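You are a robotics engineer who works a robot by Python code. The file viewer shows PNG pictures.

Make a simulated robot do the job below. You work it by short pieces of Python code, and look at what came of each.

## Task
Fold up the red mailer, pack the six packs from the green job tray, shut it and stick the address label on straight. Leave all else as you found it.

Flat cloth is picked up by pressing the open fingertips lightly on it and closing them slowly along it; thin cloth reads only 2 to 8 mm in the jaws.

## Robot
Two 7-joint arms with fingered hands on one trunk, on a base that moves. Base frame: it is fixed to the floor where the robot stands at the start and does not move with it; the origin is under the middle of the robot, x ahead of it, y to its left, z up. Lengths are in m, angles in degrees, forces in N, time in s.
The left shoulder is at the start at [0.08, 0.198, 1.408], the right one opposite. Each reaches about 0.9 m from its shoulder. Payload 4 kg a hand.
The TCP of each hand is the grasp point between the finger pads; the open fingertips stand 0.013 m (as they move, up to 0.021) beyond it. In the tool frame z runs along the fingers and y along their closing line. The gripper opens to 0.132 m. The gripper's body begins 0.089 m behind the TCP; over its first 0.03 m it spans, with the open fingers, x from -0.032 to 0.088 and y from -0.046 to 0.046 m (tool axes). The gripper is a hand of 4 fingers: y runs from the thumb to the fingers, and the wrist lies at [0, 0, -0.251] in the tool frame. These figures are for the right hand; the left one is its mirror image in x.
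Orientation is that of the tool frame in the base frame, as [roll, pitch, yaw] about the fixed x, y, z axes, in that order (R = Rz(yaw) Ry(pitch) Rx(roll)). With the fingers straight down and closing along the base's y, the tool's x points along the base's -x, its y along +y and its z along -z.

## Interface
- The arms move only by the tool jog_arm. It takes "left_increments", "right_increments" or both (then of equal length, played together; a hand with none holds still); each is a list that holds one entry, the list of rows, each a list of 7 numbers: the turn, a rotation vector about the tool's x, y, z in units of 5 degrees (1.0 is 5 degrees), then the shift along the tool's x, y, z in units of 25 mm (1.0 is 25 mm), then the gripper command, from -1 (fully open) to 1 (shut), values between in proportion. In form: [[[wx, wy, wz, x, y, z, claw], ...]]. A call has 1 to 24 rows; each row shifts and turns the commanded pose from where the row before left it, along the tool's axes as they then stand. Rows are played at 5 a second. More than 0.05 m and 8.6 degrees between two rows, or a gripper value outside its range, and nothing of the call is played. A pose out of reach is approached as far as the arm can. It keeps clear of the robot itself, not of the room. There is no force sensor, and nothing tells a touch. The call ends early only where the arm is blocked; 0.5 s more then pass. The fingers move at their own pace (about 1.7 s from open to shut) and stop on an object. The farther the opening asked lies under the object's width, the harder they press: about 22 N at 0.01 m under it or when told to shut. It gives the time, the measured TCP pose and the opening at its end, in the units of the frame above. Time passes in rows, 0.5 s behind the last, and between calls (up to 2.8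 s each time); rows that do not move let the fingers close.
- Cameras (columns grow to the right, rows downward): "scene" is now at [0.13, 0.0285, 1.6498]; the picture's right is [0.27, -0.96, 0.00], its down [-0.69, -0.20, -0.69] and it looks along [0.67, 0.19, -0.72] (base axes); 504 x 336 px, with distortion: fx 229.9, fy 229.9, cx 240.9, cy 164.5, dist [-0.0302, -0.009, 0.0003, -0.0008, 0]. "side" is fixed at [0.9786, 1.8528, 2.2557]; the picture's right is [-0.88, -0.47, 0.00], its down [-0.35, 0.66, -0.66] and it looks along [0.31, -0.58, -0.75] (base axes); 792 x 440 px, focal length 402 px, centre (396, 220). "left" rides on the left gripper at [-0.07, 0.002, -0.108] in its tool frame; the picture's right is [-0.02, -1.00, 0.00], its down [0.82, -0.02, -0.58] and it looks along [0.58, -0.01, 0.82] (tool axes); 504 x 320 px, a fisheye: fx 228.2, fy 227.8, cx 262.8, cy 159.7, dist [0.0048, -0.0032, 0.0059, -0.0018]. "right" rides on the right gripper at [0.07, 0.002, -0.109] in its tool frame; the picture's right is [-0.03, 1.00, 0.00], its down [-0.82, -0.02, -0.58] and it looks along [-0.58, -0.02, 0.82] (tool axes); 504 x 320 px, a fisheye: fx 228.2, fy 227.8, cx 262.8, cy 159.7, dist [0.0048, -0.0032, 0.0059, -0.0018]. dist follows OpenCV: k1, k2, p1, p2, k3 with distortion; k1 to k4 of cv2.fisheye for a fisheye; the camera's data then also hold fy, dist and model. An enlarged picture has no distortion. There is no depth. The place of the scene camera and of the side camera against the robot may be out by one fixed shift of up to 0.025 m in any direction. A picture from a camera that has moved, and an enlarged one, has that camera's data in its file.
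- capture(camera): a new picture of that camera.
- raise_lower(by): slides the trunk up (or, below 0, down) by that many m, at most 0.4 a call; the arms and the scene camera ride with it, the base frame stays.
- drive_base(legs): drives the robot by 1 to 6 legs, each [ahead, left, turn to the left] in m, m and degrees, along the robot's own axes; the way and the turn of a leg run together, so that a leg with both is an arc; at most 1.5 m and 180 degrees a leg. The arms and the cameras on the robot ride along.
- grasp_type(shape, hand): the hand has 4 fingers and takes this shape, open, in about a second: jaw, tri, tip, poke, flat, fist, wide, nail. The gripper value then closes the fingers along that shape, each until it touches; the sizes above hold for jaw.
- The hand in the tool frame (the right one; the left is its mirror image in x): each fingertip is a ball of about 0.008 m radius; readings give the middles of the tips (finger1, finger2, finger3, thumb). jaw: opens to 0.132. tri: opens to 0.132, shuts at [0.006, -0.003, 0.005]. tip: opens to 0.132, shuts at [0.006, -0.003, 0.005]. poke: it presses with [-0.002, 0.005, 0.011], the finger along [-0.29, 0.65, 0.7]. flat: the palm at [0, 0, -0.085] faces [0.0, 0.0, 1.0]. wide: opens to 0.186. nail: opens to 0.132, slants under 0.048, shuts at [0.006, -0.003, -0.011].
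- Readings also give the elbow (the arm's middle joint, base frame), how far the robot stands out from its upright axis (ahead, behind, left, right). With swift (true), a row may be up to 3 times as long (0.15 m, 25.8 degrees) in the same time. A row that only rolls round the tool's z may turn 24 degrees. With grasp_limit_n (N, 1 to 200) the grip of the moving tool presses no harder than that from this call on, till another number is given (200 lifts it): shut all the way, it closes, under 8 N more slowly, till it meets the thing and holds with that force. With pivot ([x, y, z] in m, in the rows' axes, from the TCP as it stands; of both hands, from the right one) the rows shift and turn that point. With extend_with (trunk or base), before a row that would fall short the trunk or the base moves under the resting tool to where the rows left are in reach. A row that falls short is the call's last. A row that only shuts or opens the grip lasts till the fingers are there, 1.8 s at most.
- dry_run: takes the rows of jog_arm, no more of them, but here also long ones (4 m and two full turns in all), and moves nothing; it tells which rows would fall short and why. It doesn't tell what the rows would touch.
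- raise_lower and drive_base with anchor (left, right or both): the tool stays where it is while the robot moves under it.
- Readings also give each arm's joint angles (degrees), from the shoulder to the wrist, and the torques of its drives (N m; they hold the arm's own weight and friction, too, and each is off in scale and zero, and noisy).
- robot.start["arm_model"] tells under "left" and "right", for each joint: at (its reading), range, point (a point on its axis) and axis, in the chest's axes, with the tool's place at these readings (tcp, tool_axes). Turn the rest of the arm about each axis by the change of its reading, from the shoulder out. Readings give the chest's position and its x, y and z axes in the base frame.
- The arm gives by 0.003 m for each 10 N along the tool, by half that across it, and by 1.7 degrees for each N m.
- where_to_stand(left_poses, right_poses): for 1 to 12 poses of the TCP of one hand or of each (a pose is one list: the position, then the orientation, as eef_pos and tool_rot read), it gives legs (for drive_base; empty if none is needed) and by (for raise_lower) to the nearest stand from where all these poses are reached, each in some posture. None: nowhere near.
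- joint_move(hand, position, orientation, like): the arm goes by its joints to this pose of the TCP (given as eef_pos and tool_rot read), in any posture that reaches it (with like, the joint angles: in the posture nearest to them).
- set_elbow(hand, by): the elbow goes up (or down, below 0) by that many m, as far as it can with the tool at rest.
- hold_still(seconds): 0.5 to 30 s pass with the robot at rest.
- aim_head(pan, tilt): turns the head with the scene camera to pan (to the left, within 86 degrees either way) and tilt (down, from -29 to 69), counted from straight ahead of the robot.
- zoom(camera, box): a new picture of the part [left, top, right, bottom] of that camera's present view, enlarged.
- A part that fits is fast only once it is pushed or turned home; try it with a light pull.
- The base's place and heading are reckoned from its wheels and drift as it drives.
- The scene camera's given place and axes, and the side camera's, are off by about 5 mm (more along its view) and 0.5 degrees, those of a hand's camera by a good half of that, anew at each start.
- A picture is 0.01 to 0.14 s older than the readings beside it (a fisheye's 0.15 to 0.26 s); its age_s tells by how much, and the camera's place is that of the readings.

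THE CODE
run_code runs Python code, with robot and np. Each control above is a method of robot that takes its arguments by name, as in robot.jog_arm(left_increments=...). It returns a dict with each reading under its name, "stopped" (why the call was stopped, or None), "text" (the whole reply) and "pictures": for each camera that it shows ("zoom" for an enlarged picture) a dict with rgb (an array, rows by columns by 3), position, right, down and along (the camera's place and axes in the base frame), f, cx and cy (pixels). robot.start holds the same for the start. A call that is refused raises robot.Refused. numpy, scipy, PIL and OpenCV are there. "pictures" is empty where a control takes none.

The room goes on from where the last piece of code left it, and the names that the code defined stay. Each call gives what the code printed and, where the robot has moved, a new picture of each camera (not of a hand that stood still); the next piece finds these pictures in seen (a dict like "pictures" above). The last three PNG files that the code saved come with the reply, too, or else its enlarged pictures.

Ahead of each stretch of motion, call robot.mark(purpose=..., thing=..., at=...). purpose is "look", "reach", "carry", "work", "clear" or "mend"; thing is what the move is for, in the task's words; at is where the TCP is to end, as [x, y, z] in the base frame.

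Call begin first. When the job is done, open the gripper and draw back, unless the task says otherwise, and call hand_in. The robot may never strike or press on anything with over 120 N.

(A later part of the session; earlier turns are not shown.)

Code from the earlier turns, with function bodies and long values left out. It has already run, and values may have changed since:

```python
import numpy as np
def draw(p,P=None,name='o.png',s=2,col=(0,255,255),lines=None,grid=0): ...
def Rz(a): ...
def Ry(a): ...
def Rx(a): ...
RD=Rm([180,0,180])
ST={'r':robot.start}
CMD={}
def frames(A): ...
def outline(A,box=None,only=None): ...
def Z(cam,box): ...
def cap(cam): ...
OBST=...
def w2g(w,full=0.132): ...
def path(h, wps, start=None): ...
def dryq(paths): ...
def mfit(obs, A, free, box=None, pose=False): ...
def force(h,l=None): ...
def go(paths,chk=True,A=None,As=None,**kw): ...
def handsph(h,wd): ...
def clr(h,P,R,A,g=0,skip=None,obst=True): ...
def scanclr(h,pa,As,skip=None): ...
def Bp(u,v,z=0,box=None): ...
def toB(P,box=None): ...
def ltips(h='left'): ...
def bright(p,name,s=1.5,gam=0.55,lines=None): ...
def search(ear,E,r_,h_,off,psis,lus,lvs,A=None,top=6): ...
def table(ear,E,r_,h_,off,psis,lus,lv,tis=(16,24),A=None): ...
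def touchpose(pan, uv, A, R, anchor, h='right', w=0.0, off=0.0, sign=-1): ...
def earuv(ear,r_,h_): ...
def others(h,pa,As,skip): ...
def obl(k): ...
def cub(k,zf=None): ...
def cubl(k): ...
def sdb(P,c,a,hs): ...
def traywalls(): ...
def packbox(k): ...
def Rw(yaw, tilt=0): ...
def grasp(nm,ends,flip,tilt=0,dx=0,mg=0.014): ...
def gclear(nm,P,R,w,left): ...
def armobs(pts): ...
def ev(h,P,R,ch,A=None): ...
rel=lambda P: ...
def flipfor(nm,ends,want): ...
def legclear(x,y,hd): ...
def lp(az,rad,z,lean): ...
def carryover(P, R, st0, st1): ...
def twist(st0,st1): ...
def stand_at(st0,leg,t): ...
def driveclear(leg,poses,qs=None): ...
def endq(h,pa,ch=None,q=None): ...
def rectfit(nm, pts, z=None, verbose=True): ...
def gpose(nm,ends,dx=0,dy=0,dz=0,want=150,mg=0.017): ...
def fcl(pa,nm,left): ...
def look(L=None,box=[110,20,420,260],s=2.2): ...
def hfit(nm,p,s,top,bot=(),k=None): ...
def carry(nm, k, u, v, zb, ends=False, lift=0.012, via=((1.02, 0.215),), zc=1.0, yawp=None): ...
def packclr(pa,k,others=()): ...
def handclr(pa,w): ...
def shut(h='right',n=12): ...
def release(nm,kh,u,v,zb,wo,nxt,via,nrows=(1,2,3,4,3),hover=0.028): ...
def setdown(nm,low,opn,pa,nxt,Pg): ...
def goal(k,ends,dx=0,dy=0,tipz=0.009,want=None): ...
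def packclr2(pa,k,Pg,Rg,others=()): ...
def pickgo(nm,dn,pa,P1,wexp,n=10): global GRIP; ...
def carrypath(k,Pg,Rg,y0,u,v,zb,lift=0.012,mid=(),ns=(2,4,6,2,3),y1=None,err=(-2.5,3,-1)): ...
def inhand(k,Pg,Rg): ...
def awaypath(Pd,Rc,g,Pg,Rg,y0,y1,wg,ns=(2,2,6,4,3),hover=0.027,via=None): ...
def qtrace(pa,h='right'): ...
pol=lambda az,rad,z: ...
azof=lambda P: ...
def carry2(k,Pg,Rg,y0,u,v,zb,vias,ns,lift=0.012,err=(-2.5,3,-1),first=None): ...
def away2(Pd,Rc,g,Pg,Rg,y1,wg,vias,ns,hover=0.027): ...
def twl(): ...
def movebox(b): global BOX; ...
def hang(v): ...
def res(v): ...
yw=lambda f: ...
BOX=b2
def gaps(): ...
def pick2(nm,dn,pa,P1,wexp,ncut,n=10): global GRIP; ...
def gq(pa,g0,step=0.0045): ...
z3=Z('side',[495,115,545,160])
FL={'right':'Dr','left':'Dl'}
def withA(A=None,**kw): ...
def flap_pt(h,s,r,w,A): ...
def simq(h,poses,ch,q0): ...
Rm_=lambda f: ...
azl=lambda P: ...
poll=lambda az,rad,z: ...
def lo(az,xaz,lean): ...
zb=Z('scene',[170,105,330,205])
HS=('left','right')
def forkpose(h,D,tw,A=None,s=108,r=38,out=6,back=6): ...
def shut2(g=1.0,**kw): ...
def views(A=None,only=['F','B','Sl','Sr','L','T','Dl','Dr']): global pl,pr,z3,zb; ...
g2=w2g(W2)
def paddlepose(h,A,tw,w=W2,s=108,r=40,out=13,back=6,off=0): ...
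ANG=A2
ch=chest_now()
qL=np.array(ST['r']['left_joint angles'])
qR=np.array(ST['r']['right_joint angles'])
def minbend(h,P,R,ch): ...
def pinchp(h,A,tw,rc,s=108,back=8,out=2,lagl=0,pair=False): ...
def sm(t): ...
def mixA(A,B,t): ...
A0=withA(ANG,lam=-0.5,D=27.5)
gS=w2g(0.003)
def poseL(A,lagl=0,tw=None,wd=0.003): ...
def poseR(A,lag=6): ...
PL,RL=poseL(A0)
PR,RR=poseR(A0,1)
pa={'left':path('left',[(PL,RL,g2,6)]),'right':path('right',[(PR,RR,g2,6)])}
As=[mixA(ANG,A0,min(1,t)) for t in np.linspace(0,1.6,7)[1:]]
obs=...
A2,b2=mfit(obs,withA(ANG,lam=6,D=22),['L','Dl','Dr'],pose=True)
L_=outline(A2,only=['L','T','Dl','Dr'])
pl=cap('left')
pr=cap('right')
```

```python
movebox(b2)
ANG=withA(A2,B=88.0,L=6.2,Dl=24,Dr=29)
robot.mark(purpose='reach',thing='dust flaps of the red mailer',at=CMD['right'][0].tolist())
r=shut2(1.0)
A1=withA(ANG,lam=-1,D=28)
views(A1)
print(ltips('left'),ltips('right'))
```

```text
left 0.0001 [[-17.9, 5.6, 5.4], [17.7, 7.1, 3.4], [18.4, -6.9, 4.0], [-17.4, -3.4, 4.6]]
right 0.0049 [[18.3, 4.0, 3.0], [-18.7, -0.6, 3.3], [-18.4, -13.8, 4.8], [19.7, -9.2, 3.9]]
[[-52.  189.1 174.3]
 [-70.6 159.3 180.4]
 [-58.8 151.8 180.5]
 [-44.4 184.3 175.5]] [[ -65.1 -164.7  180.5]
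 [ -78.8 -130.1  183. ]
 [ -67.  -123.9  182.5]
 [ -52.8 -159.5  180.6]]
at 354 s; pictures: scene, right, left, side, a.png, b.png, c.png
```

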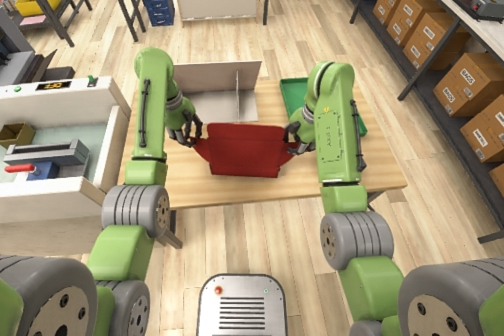

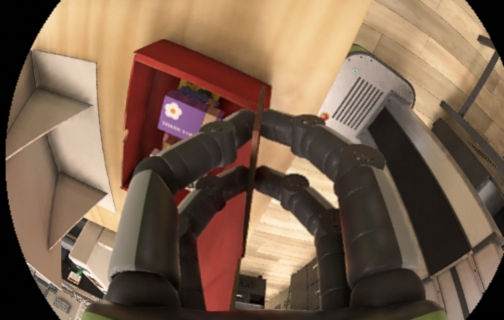

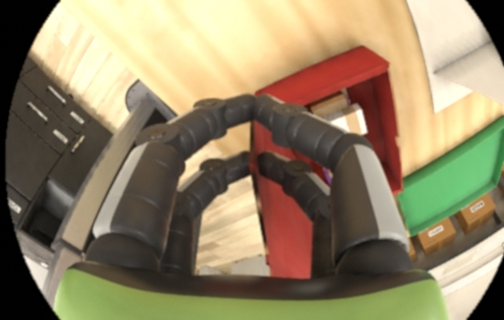

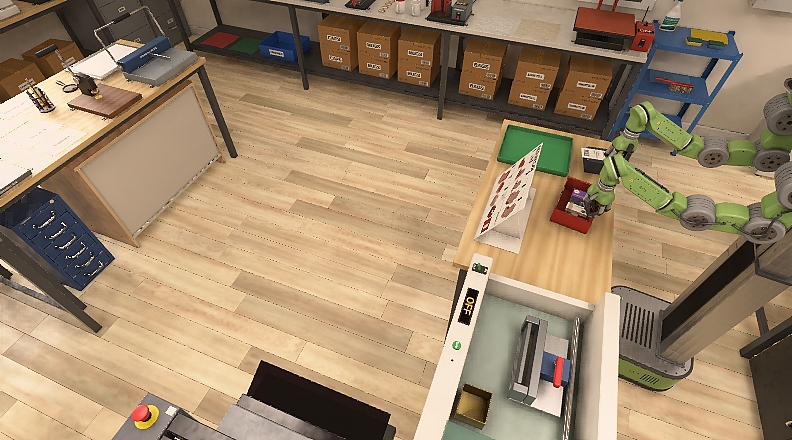

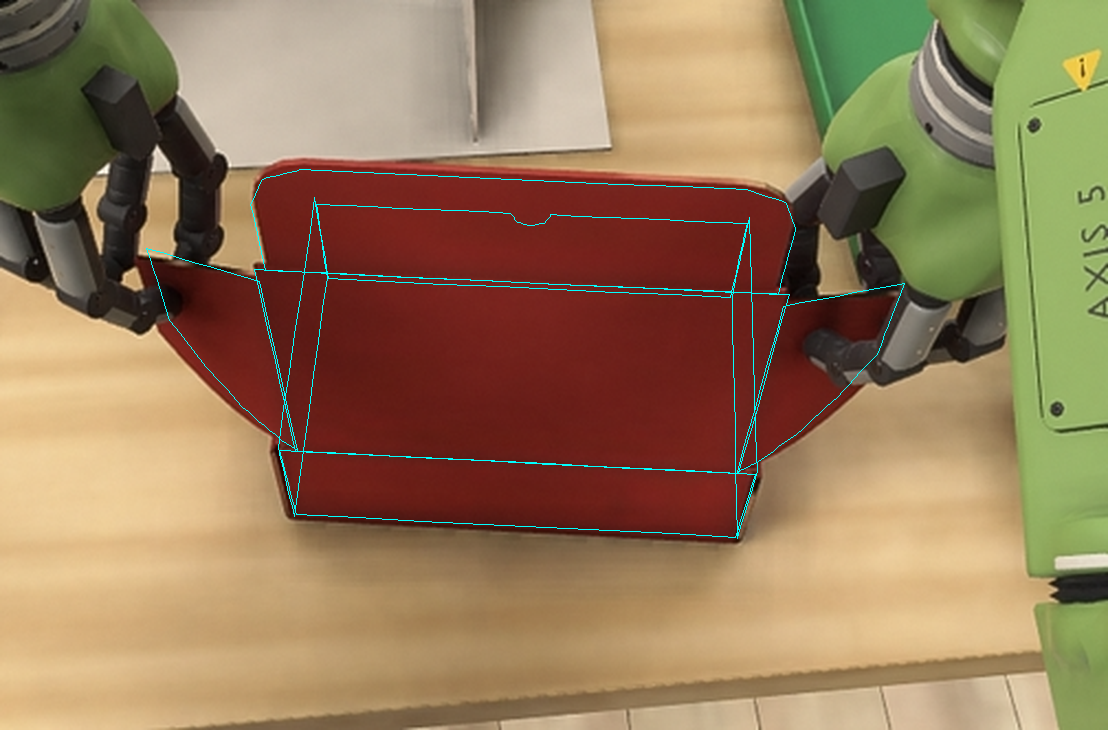

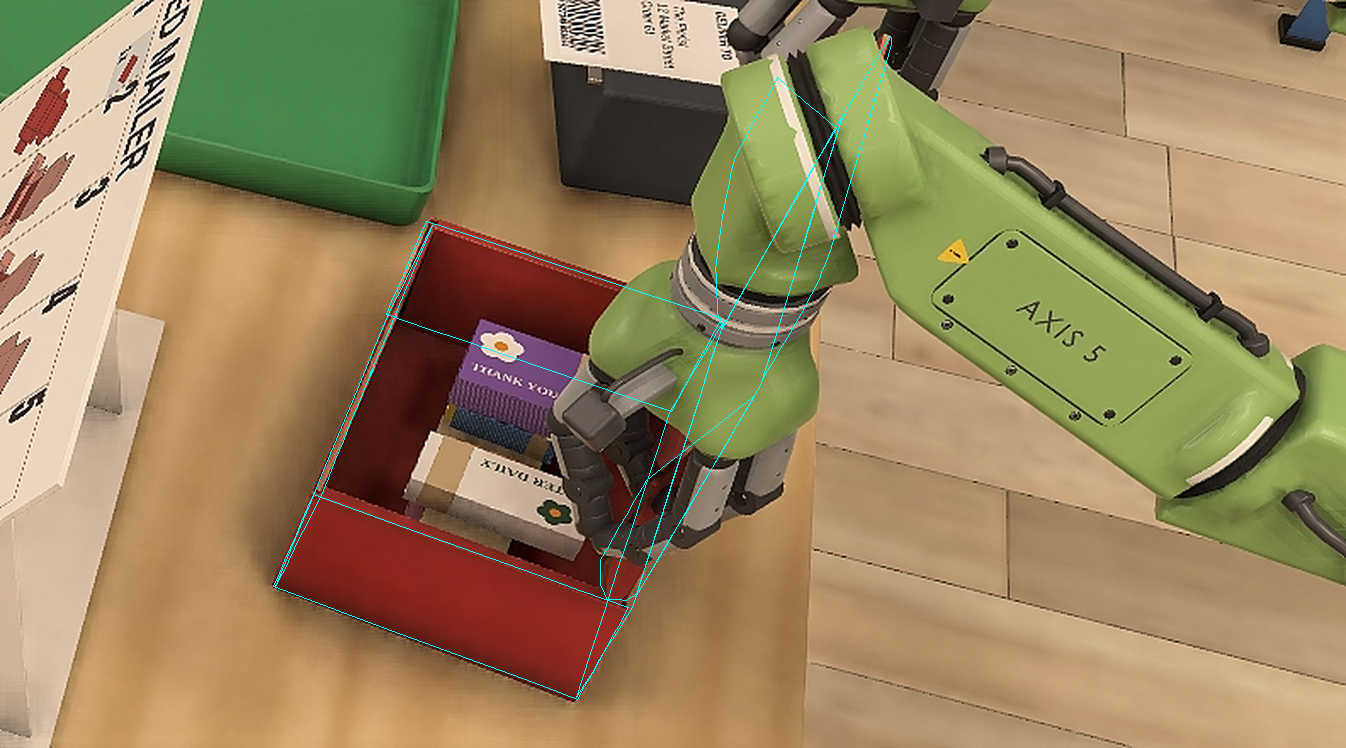

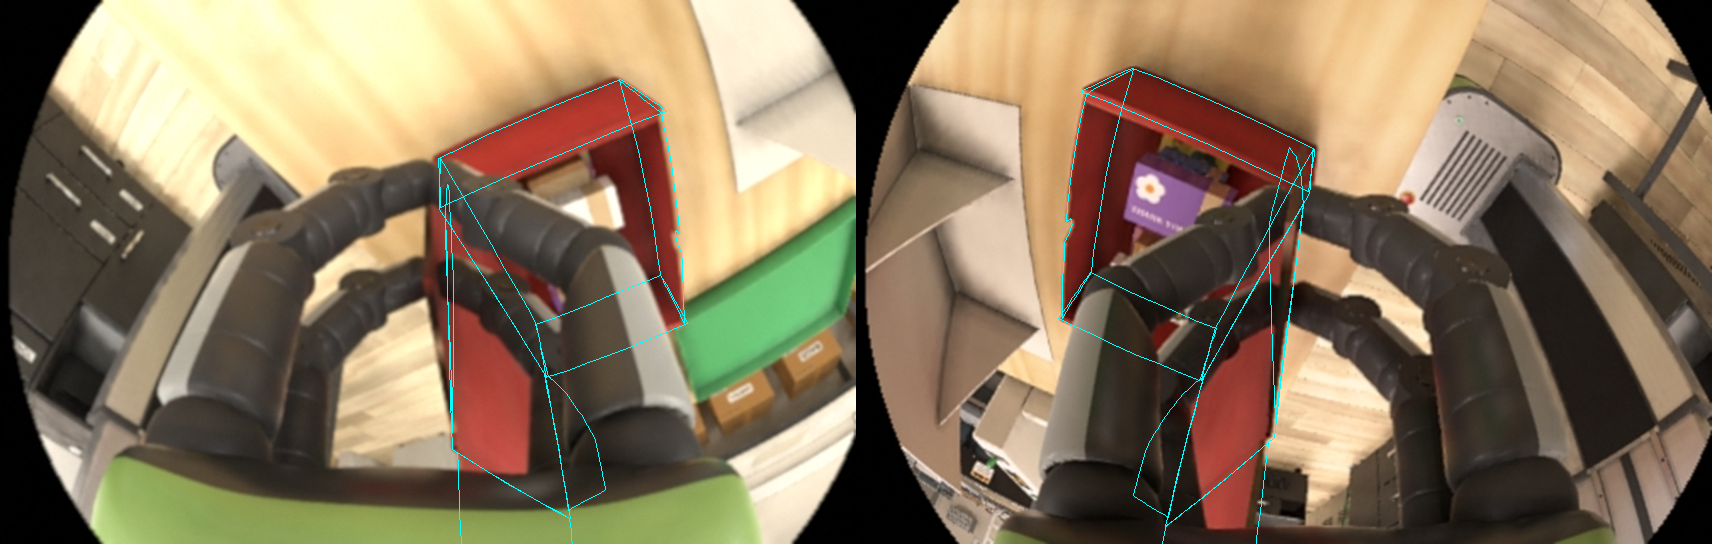

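```python
A1=withA(ANG,lam=0.5,Dl=21,Dr=21.6)
def Tw(pan,A,box=None):
    b=box or BOX;F=frames(A)[pan];T=np.eye(4);T[:3,:3]=Rz(b['a'])@F[:3,:3];T[:3,3]=Bp(*F[:3,3],box=b);return T
def ride(pan,A,Afrom,P,R=None):
    T=Tw(pan,A)@np.linalg.inv(Tw(pan,Afrom));P2=T[:3,:3]@P+T[:3,3]
    return P2 if R is None else (P2,T[:3,:3]@R)
PR1,RR1=CMD['right'][:2];PL1,RL1=CMD['left'][:2]
tipL=np.array([0.018,0,0.005]);pin1=PL1+RL1@tipL
def twR(A,t):
    P,R=ride('Dr',A,A1,PR1,RR1);c=P+R[:,2]*0.005
    R2=R@Rx(LEAN*t);return c-R2[:,2]*0.005,R2
def twL(A,t,lagl=0):
    tw=np.interp(A['Dl'],[21,50,95],[29,50,55]);lam=A['L']+A['B']-90
    R=Rz(BOX['a'])@Ry((lam-lagl)*t)@Rz(-tw)@Ry(-2*(1-t))@Rx(-7)@Rz(90)@RD
    return ride('Dl',A,A1,pin1)-R@tipL,R
for LEAN in (8,-8):
    P,R=twR(withA(A1,D=94,lam=-2.5),1);print(LEAN,np.round(toB(P-R[:,2]*0.25)),{k:round(v) for k,v in clr('right',P,R,withA(A1,D=94,lam=-2.5),gS,skip=['Dr']).items() if v<20})
```

```text
8 [ -33. -162.  431.] {'L': 9, 'T': 8, 'Dr': -2}
-8 [-47. -93. 437.] {'L': 5, 'T': 5, 'Dr': 1}
at 354 s; pictures: none, as the robot has not moved
```

```python
LEAN=6
n=14;ts=[sm(t)*0.5+t*0.5 for t in np.linspace(0,1,n+1)[1:]]
As=[withA(A1,Dl=21+74*t,Dr=21.6+73.4*t,lam=np.interp(t,[0,0.5,1],[0.5,-2.5,-2.5])) for t in ts]
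pa={'left':[(*twL(A_,t),1.0) for A_,t in zip(As,ts)],'right':[(*twR(A_,t),1.0) for A_,t in zip(As,ts)]}
for h in HS: others(h,pa[h],As,[FL[h]])
print(endq('left',pa['left']).round(),endq('right',pa['right']).round())
robot.mark(purpose='work',thing='dust flaps of the red mailer',at=pa['right'][-1][0].tolist())
go(pa,As=As)
A3=As[-1]
views(A3)
print(ltips('left'),ltips('right'),ST['r']['left_fingertips'],ST['r']['right_fingertips'],force('left'),force('right'))
```

```text
0:L38 1:L39 2:L39 3:L39 4:L39 5:L39 6:L38 7:L38 8:L37 9:L36 10:L35 11:L33 12:L32 13:L31
0:L10 1:L10 2:L10 3:L10 4:L11 5:L11 6:L11 7:L11 8:L11 9:L11 10:L11 11:T10 12:T9 13:T8
[  -8.   14.   53.   46.   70. -155. -163.] [  -5.   -4.   81.   29.  138.  139. -144.]
14 rows; right/tip/Dr -6@13, left/tip/Dl -4@13, right/fing/Dr -1@13, left/fing/Dl 2@13, right/fing/T 8@13, right/body/T 13@13 {'left': array([  -8.,   14.,   53.,   46.,   70., -155., -163.]), 'right': array([  -5.,   -4.,   81.,   29.,  138.,  139., -144.])}
left B [-25.8 120.5 184.9] err [-1.8  4.3 -1.1] [ 0.4  0.1 -0.5] w 0.0001 q [-7.7, 13.2, 53.0, 46.8, 71.4, -156.2, -161.8] elb [-306.  160.  350.]
right B [ -48.2 -114.   186.4] err [-0.  -4.5 -0.6] [-0.1 -0.1  0.5] w 0.0049 q [-4.7, -4.8, 82.8, 28.8, 137.6, 138.9, -144.9] elb [-340. -197.  383.]
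Traceback (most recent call last):
  File "code232", line 11, in <module>
    print(ltips('left'),ltips('right'),ST['r']['left_fingertips'],ST['r']['right_fingertips'],force('left'),force('right'))
                                                                                                            ~~~~~^^^^^^^^^
  File "code49", line 9, in force
    l=l or ST['r'];Y,J=regs(h,l);rs=np.array(l[h+'_joint torques'])-np.c_[Y,np.eye(7)]@GR[h];w=1/np.array([.2,.6,.3,.3,.06,.1,.05])
                                                                                       ~~^^^
KeyError: 'right'
at 357 s; pictures: scene, right, left, side, a.png, b.png, c.png
```

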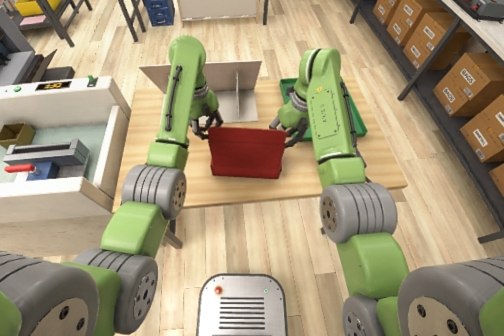

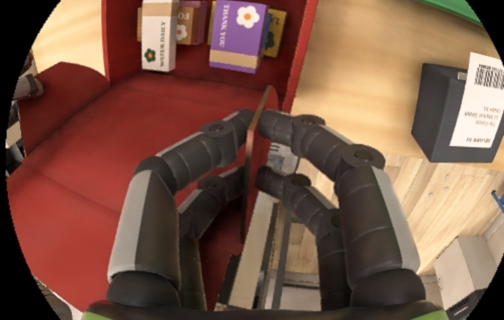

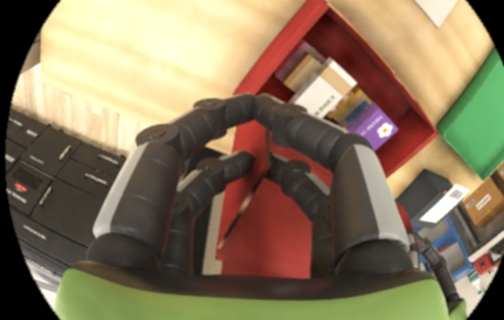

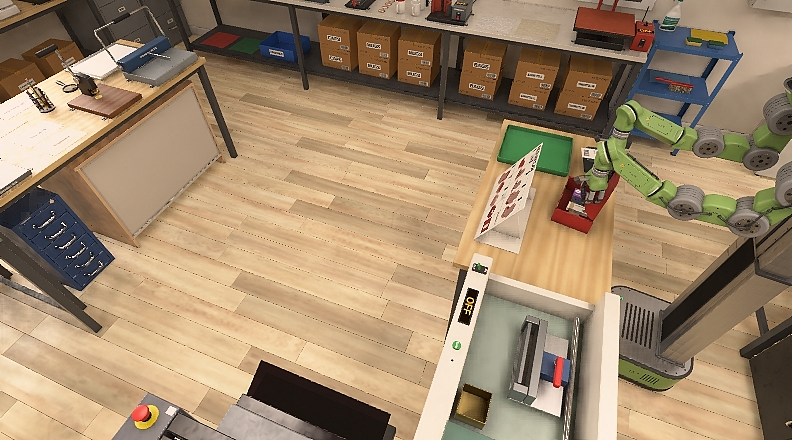

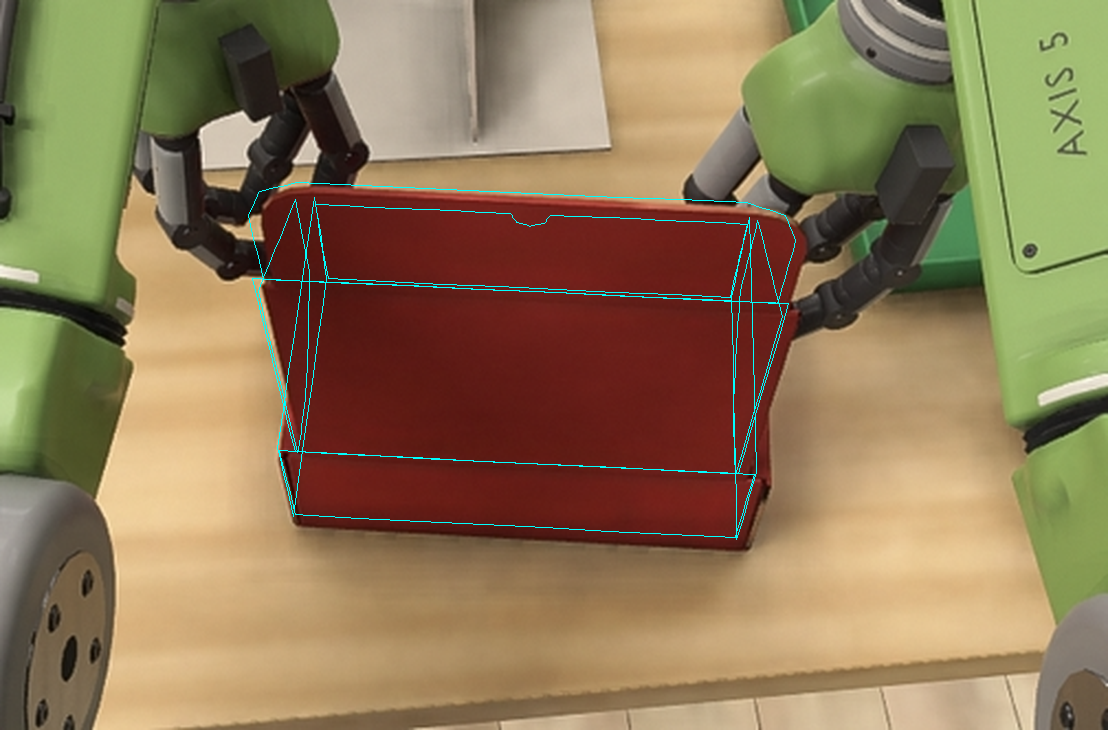

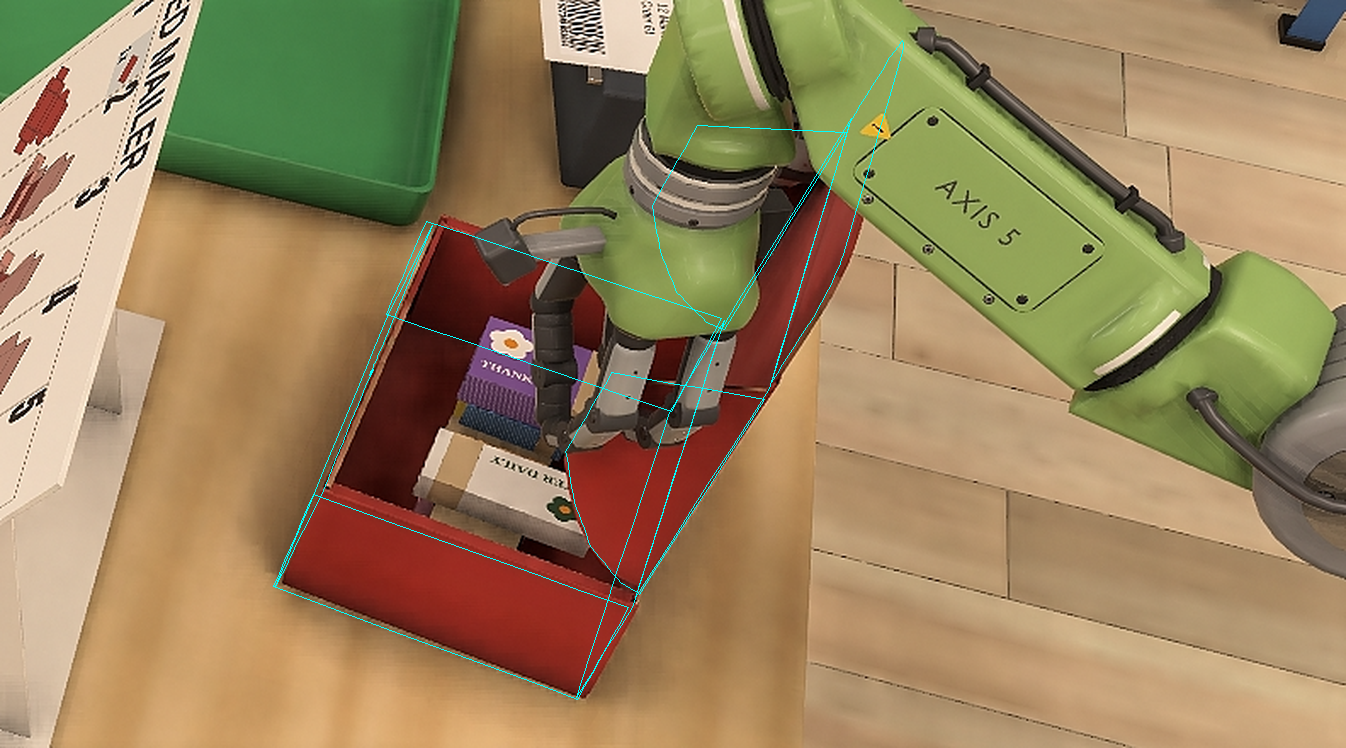

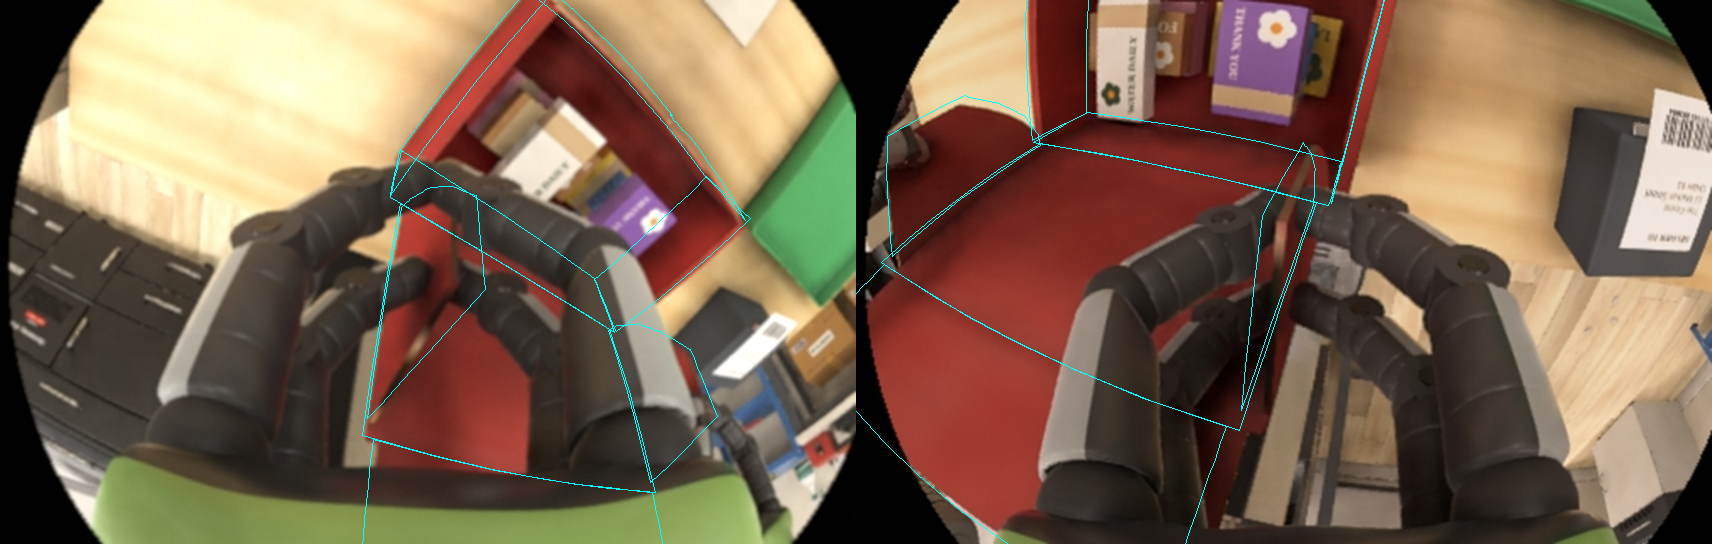

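```python
print(ltips('left'),ltips('right'),np.round(np.array(ST['r']['left_fingertips'])*1000,1).tolist(),np.round(np.array(ST['r']['right_fingertips'])*1000,1).tolist(),force('left'))
obs=[(zb,2.2,'L',(-308,110),(263,283)),(zb,2.2,'L',(-308,-110),(799,311)),
(zb,2.2,'base',(-80,120.5),(297,524)),(zb,2.2,'base',(-80,-120.5),(749,549)),
(z3,1.7,'base',(80,120.5),(281,584)),(z3,1.7,'base',(-80,120.5),(584,696)),(z3,1.7,'L',(-308,110),(768,390)),
(pl,1.7,'Dl',(-153.5-124.5,174.5),(461,285)),(pr,1.7,'Dr',(-153.5-124.5,-174.5),(1280-856,237)),(pr,1.7,'Dr',(-153.5-67.5,-174.5),(1316-856,147)),
(pr,1.7,'Dl',(-153.5-67.5,174.5),(960-856,104))]
A4,b4=mfit(obs,A3,['L','Dl','Dr','B'],pose=True)
bsave=BOX;movebox(b4)
L_=outline(A4,only=['F','B','Sl','Sr','L','T','Dl','Dr'])
draw(pl,None,'a.png',2.6,lines=L_);draw(pr,None,'b.png',2.6,lines=L_)
print(ltips('left'),ltips('right'))
```

```text
[[-14.5 134.9 177.9]
 [-45.2 116.4 182.6]
 [-37.2 105.1 181.9]
 [ -9.8 127.2 178.9]] [[ -30.3 -111.7  182.8]
 [ -66.3 -117.2  183.8]
 [ -69.1 -104.8  184.2]
 [ -31.2 -100.1  183.9]] [[-17.9, 5.6, 5.4], [18.1, 7.6, 3.7], [17.8, -6.2, 4.6], [-17.4, -3.4, 4.6]] [[18.1, 2.3, 2.9], [-18.3, -0.3, 3.0], [-18.3, -12.9, 4.9], [19.7, -9.2, 3.9]] [14.6 -7.6 -5.4]
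[-3.9 -4.3 -0.4] {'L': 0.6, 'Dl': 85.4, 'Dr': 94.8, 'B': 87.7} [-0.4  0.2 -0.7  0.1  0.6 -1.  -1.4 -0.6  0.2  0.1  0.7  0.9  4.1 -2.6  0.6 -1.4  0.3 -2.4 -0.4  2.8 -0.2 -3.3]
[[-11.5 139.1 177.9]
 [-42.  120.4 182.6]
 [-34.  109.2 181.9]
 [ -6.7 131.5 178.9]] [[ -25.6 -107.5  182.8]
 [ -61.7 -113.3  183.8]
 [ -64.6 -100.9  184.2]
 [ -26.7  -96.   183.9]]
at 357 s; pictures: a.png, b.png
```

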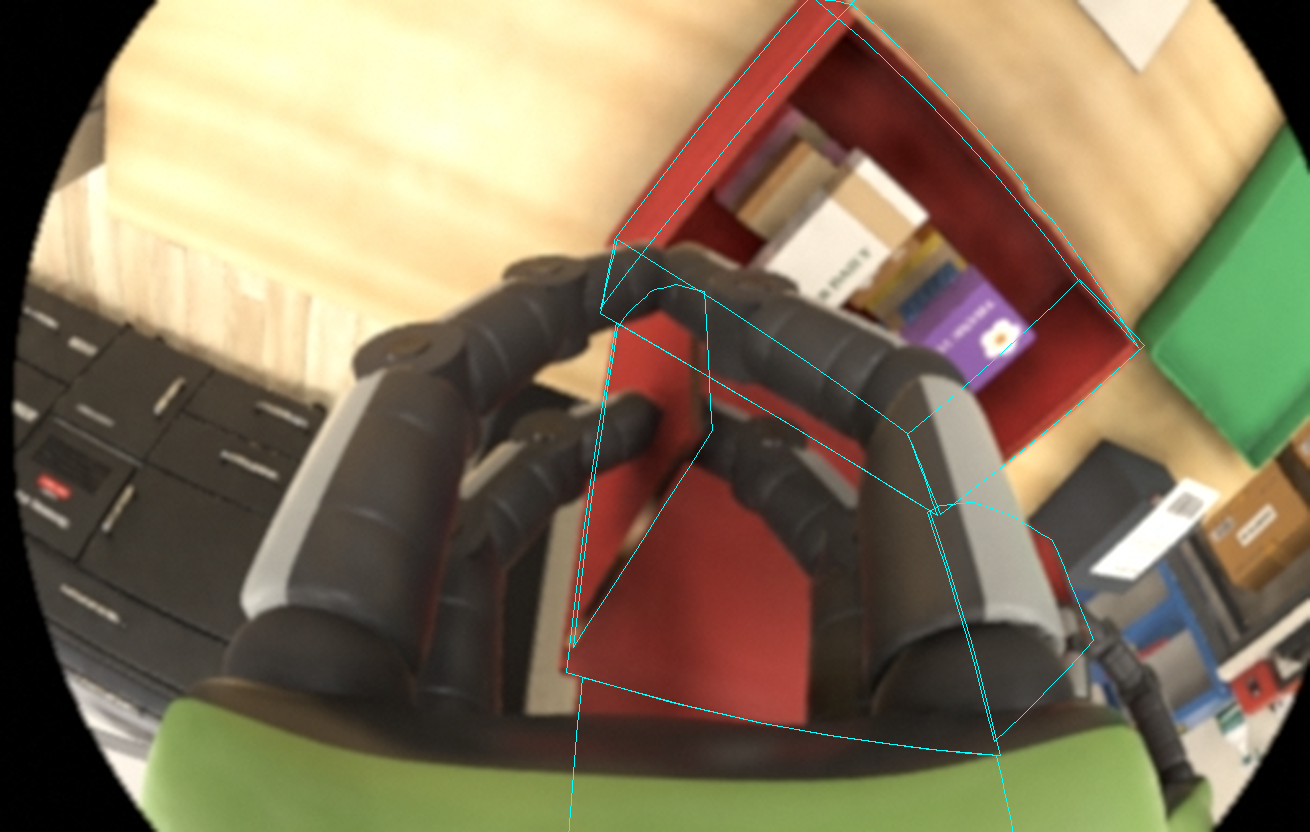

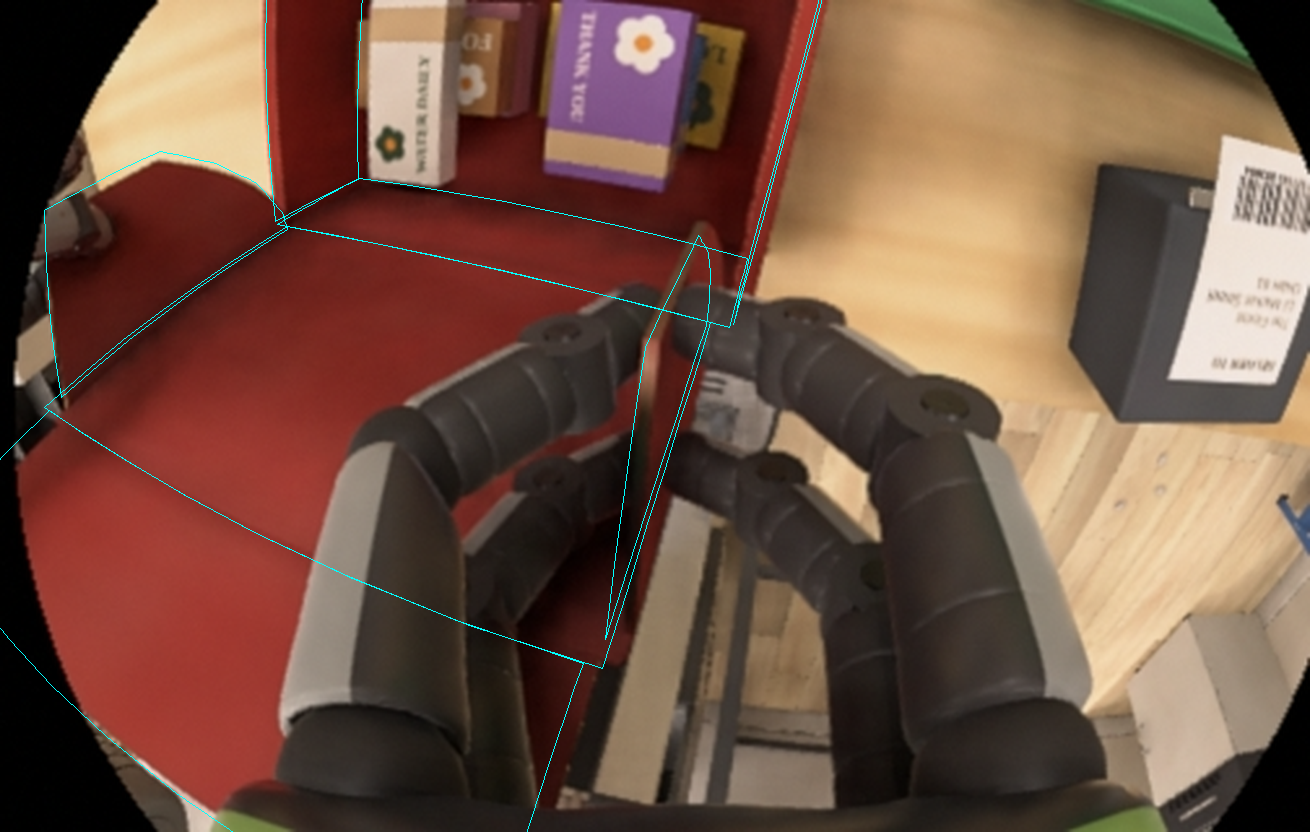

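```python
A4=withA(A4,Dl=85,Dr=97);ANG=A4
PR4,RR4=CMD['right'][:2];PL4,RL4=CMD['left'][:2];pin4=PL4+RL4@tipL
lam0=A4['L']+A4['B']-90
def drL(A):
    lam=A['L']+A['B']-90;R=Rz(BOX['a'])@Ry(0.42*(lam-lam0))@Rz(1.5*(lam-lam0)/22)@Rz(-BOX['a'])@RL4
    return ride('Dl',A,A4,pin4)-R@tipL,R
lams=[lam0,0,3,7,11,15,18.5,20.5,21];Dls=[91,95,96,96,96,96,96,96,96]
As=[withA(A4,lam=l,Dl=d) for l,d in zip(lams,Dls)]
pa={'left':[(*drL(A_),1.0) for A_ in As],'right':[(*ride('L',A_,A4,PR4,RR4),1.0) for A_ in As]}
for h in HS: others(h,pa[h],As,[FL[h]])
print(endq('left',pa['left']).round(),endq('right',pa['right']).round());print(dryq(pa))
```

```text
0:L31 1:L28 2:T26 3:T21 4:T16 5:T12 6:T8 7:T5 8:T5
0:T10 1:T10 2:T10 3:T10 4:T10 5:T10 6:T10 7:T10 8:T10
[  -8.   40.   26.   33.   64. -146. -168.] [  -3.   48.   33.    4.  138.  142. -147.]
every row is in reach
at 357 s; pictures: scene, side
```

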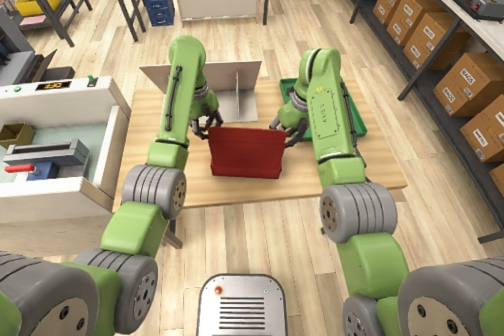

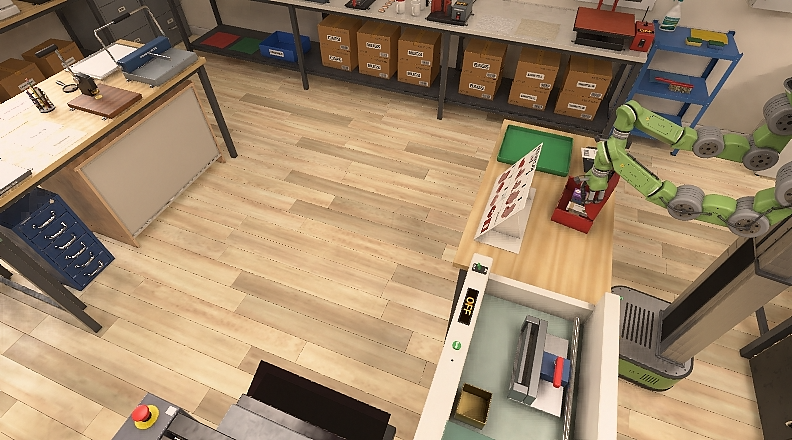

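```python
def drL(A):
    lam=A['L']+A['B']-90;R=Rz(BOX['a'])@Ry(0.58*(lam-lam0))@Rz(2*(lam-lam0)/24)@Rz(-BOX['a'])@RL4
    return ride('Dl',A,A4,pin4)-R@tipL,R
lams=[lam0,0,3,7,11.5,16,20,22.3,23];Dls=[91,95,96,96,96,96,96,96,96]
As=[withA(A4,lam=l,Dl=d) for l,d in zip(lams,Dls)]
pa={'left':[(*drL(A_),1.0) for A_ in As],'right':[(*ride('L',A_,A4,PR4,RR4),1.0) for A_ in As]}
for h in HS: others(h,pa[h],As,[FL[h]])
print(endq('left',pa['left']).round(),endq('right',pa['right']).round())
robot.mark(purpose='work',thing='lid of the red mailer',at=pa['right'][-1][0].tolist())
r=go(pa,As=As)
if r:
    A5=As[-1];views(A5);print(ltips('left'),ltips('right'))
```

```text
0:L31 1:L28 2:L27 3:T24 4:T20 5:T16 6:T13 7:T11 8:T10
0:T10 1:T10 2:T10 3:T10 4:T10 5:T10 6:T10 7:T10 8:T10
[  -8.   52.   14.   28.   62. -143. -170.] [  -3.   55.   22.    7.  138.  142. -148.]
9 rows; left/tip/Dl -8@8, right/tip/Dr -4@8, left/fing/Dl -1@8, right/fing/Dr 2@3, left/body/T 10@8, right/body/T 14@7 {'left': array([  -8.,   52.,   14.,   28.,   62., -143., -170.]), 'right': array([  -3.,   55.,   22.,    7.,  138.,  142., -148.])}
left B [ 21.1 115.4 154.1] err [1.2 4.1 1.1] [ 0.2  0.2 -1.3] w 0.0001 q [-7.8, 50.4, 19.0, 24.2, 61.8, -143.3, -171.3] elb [-212.  153.  412.]
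right B [   0.7 -108.8  162.3] err [ 0.1 -3.3  2.1] [ 0.  -0.2  0.8] w 0.0049 q [-2.9, 51.3, 25.4, 10.2, 132.8, 148.5, -153.4] elb [-189. -184.  439.]
[[ 29.9 130.1 144.7]
 [  0.9 111.8 155.5]
 [ 10.4  99.2 153.3]
 [ 34.9 122.6 144.4]] [[  15.5 -106.3  151.6]
 [ -15.6 -113.5  167.4]
 [ -18.7 -101.4  168.5]
 [  14.9  -94.8  152.9]]
at 360 s; pictures: scene, right, left, side, a.png, b.png, c.png
```

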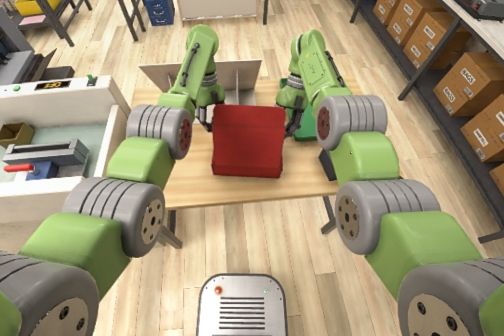

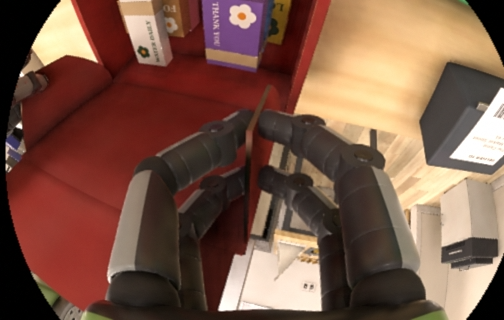

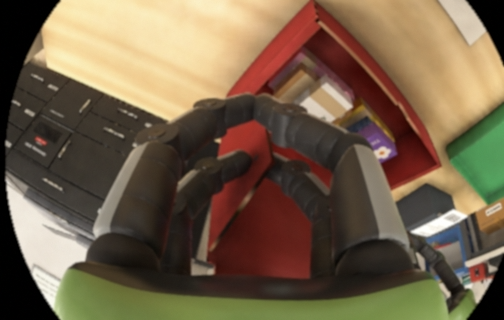

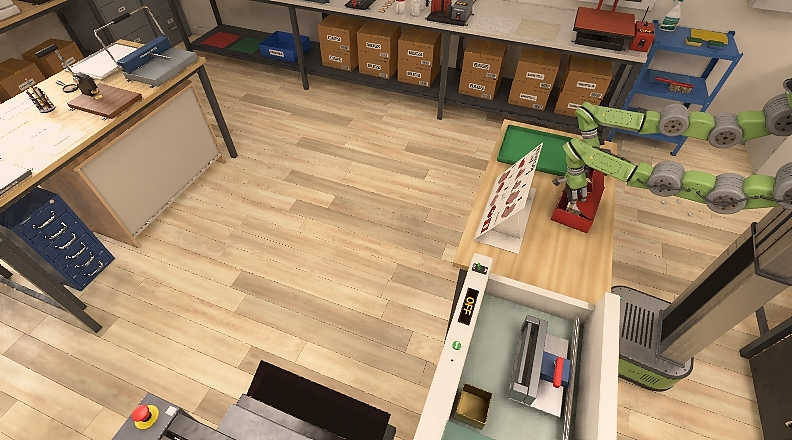

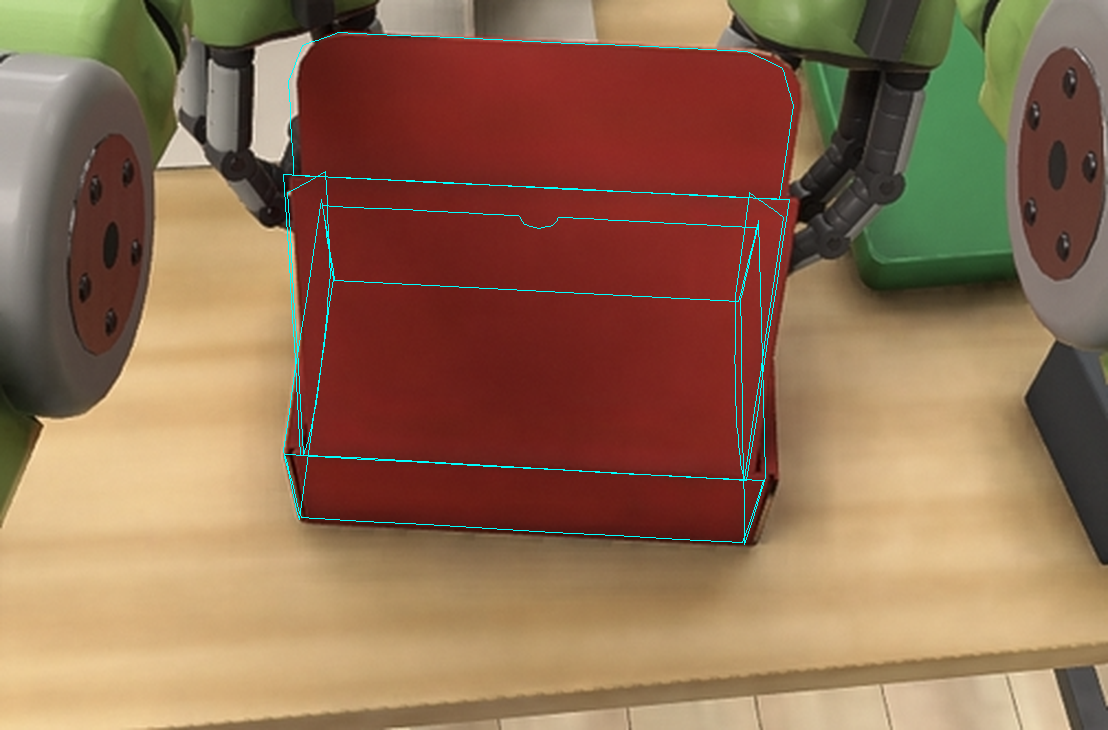

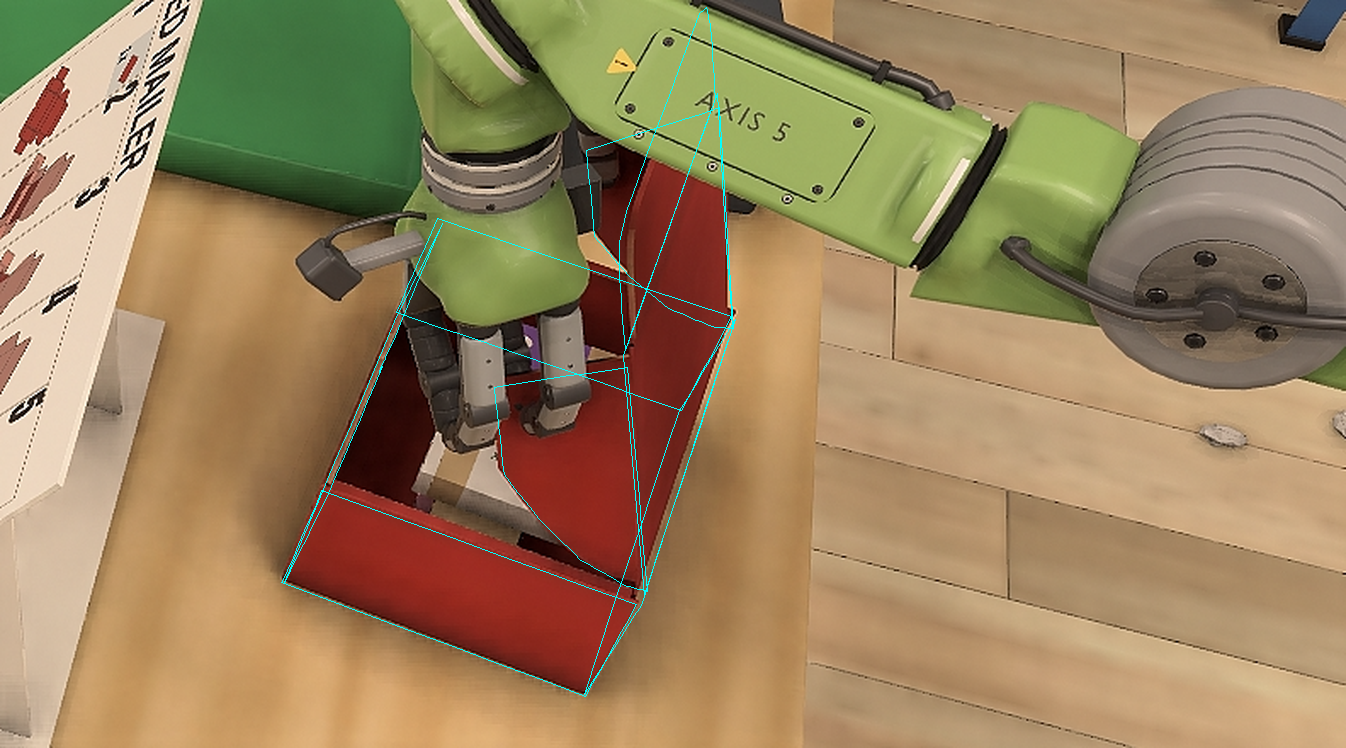

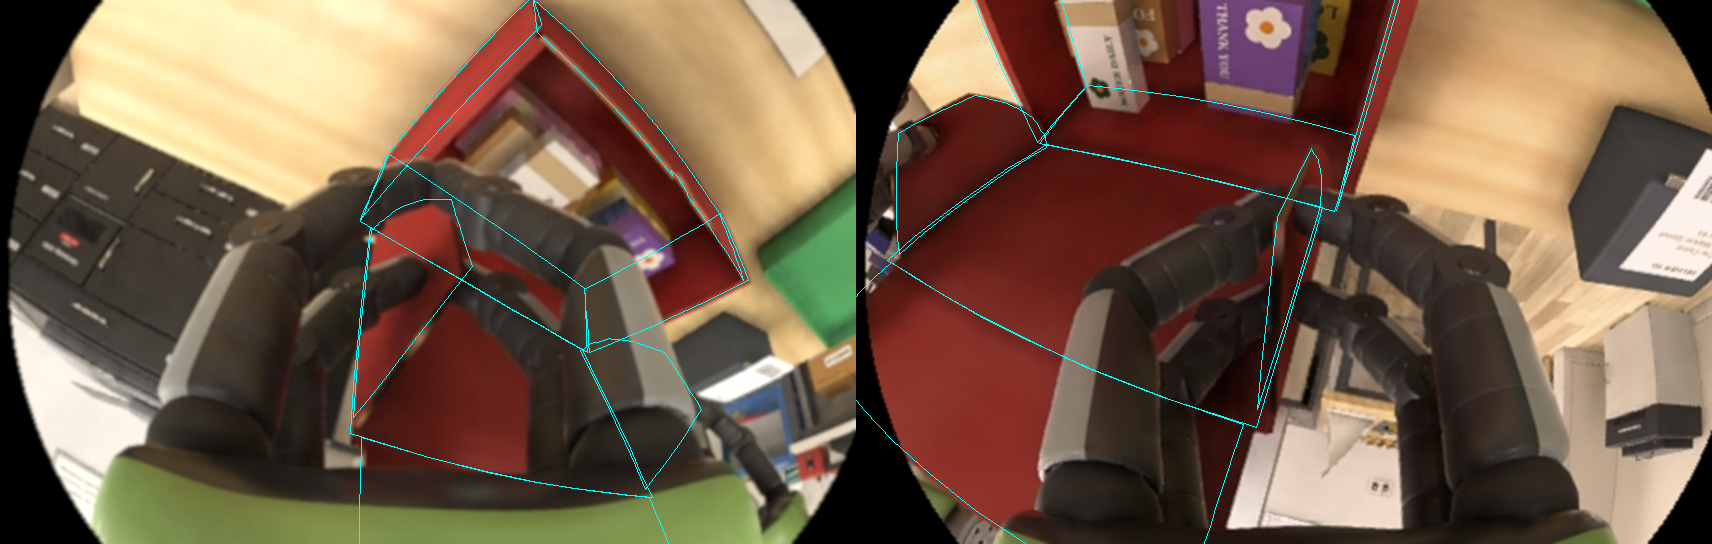

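```python
obs=[(zb,2.2,'L',(-308,110),(292,177)),(zb,2.2,'L',(-308,-110),(798,200)),
(zb,2.2,'base',(-80,120.5),(301,521)),(zb,2.2,'base',(-80,-120.5),(755,546)),
(z3,1.7,'base',(80,120.5),(284,580)),(z3,1.7,'base',(-80,120.5),(587,694)),(z3,1.7,'L',(-308,110),(630,356))]
A5,b5=mfit(obs,A5,['L'],pose=True)
movebox(b5);ANG=A5;print(b5,ltips('left'),ltips('right'))
for k,o in OBST.items():print(k,o)
print(np.round(handsph('right',0.0)*1000).astype(int).tolist())
z=Z('side',[470,130,650,260]);draw(z,None,'a.png',1.5)
```

```text
[-0.4 -3.1  0.1] {'L': 25.2} [-0.3  0.3 -0.8  0.7  1.  -0.2 -1.  -0.3  0.1  0.6  0.5 -0.  -0.3 -2.1]
{'O': array([0.8351, 0.3762, 0.8841]), 'a': -1.5803627408850245} [[ 30.6 133.1 144.7]
 [  1.6 114.8 155.5]
 [ 11.  102.2 153.3]
 [ 35.6 125.6 144.4]] [[  15.6 -103.3  151.6]
 [ -15.5 -110.3  167.4]
 [ -18.6  -98.3  168.5]
 [  15.1  -91.8  152.9]]
table ([0.982, 0.342, 0.861], 6.6, [0.308, 0.545, 0.02])
machine ([0.86, 1.4, 0.5], 6.6, [0.29, 0.503, 0.525])
card ([1.11, 0.534, 1.013], 5, [0.06, 0.212, 0.133])
cardbase ([1.11, 0.534, 0.883], 5, [0.1, 0.212, 0.002])
label ([0.81, 0.027000000000000003, 0.918], 14, [0.062, 0.052, 0.039])
tray ([1.115, 0.03900000000000001, 0.899], 6.6, [0.175, 0.165, 0.018])
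[[18, 8, 5, 8], [18, 13, -6, 8], [18, 18, -16, 10], [18, 27, -30, 10], [18, 36, -44, 10], [18, 35, -59, 10], [18, 34, -75, 10], [10, 24, -110, 24], [18, -8, 5, 8], [18, -13, -6, 8], [18, -18, -16, 10], [18, -27, -30, 10], [18, -36, -44, 10], [18, -35, -59, 10], [18, -34, -75, 10], [10, -24, -110, 24], [-18, 8, 5, 8], [-18, 13, -6, 8], [-18, 18, -16, 10], [-18, 27, -30, 10], [-18, 36, -44, 10], [-18, 35, -59, 10], [-18, 34, -75, 10], [-10, 24, -110, 24], [-18, -8, 5, 8], [-18, -13, -6, 8], [-18, -18, -16, 10], [-18, -27, -30, 10], [-18, -36, -44, 10], [-18, -35, -59, 10], [-18, -34, -75, 10], [-10, -24, -110, 24], [0, 0, -150, 36], [0, 0, -200, 40], [0, 0, -250, 55], [74, 0, -116, 18], [50, 0, -118, 8], [-38, 0, -122, 16]]
at 360 s; pictures: a.png
```

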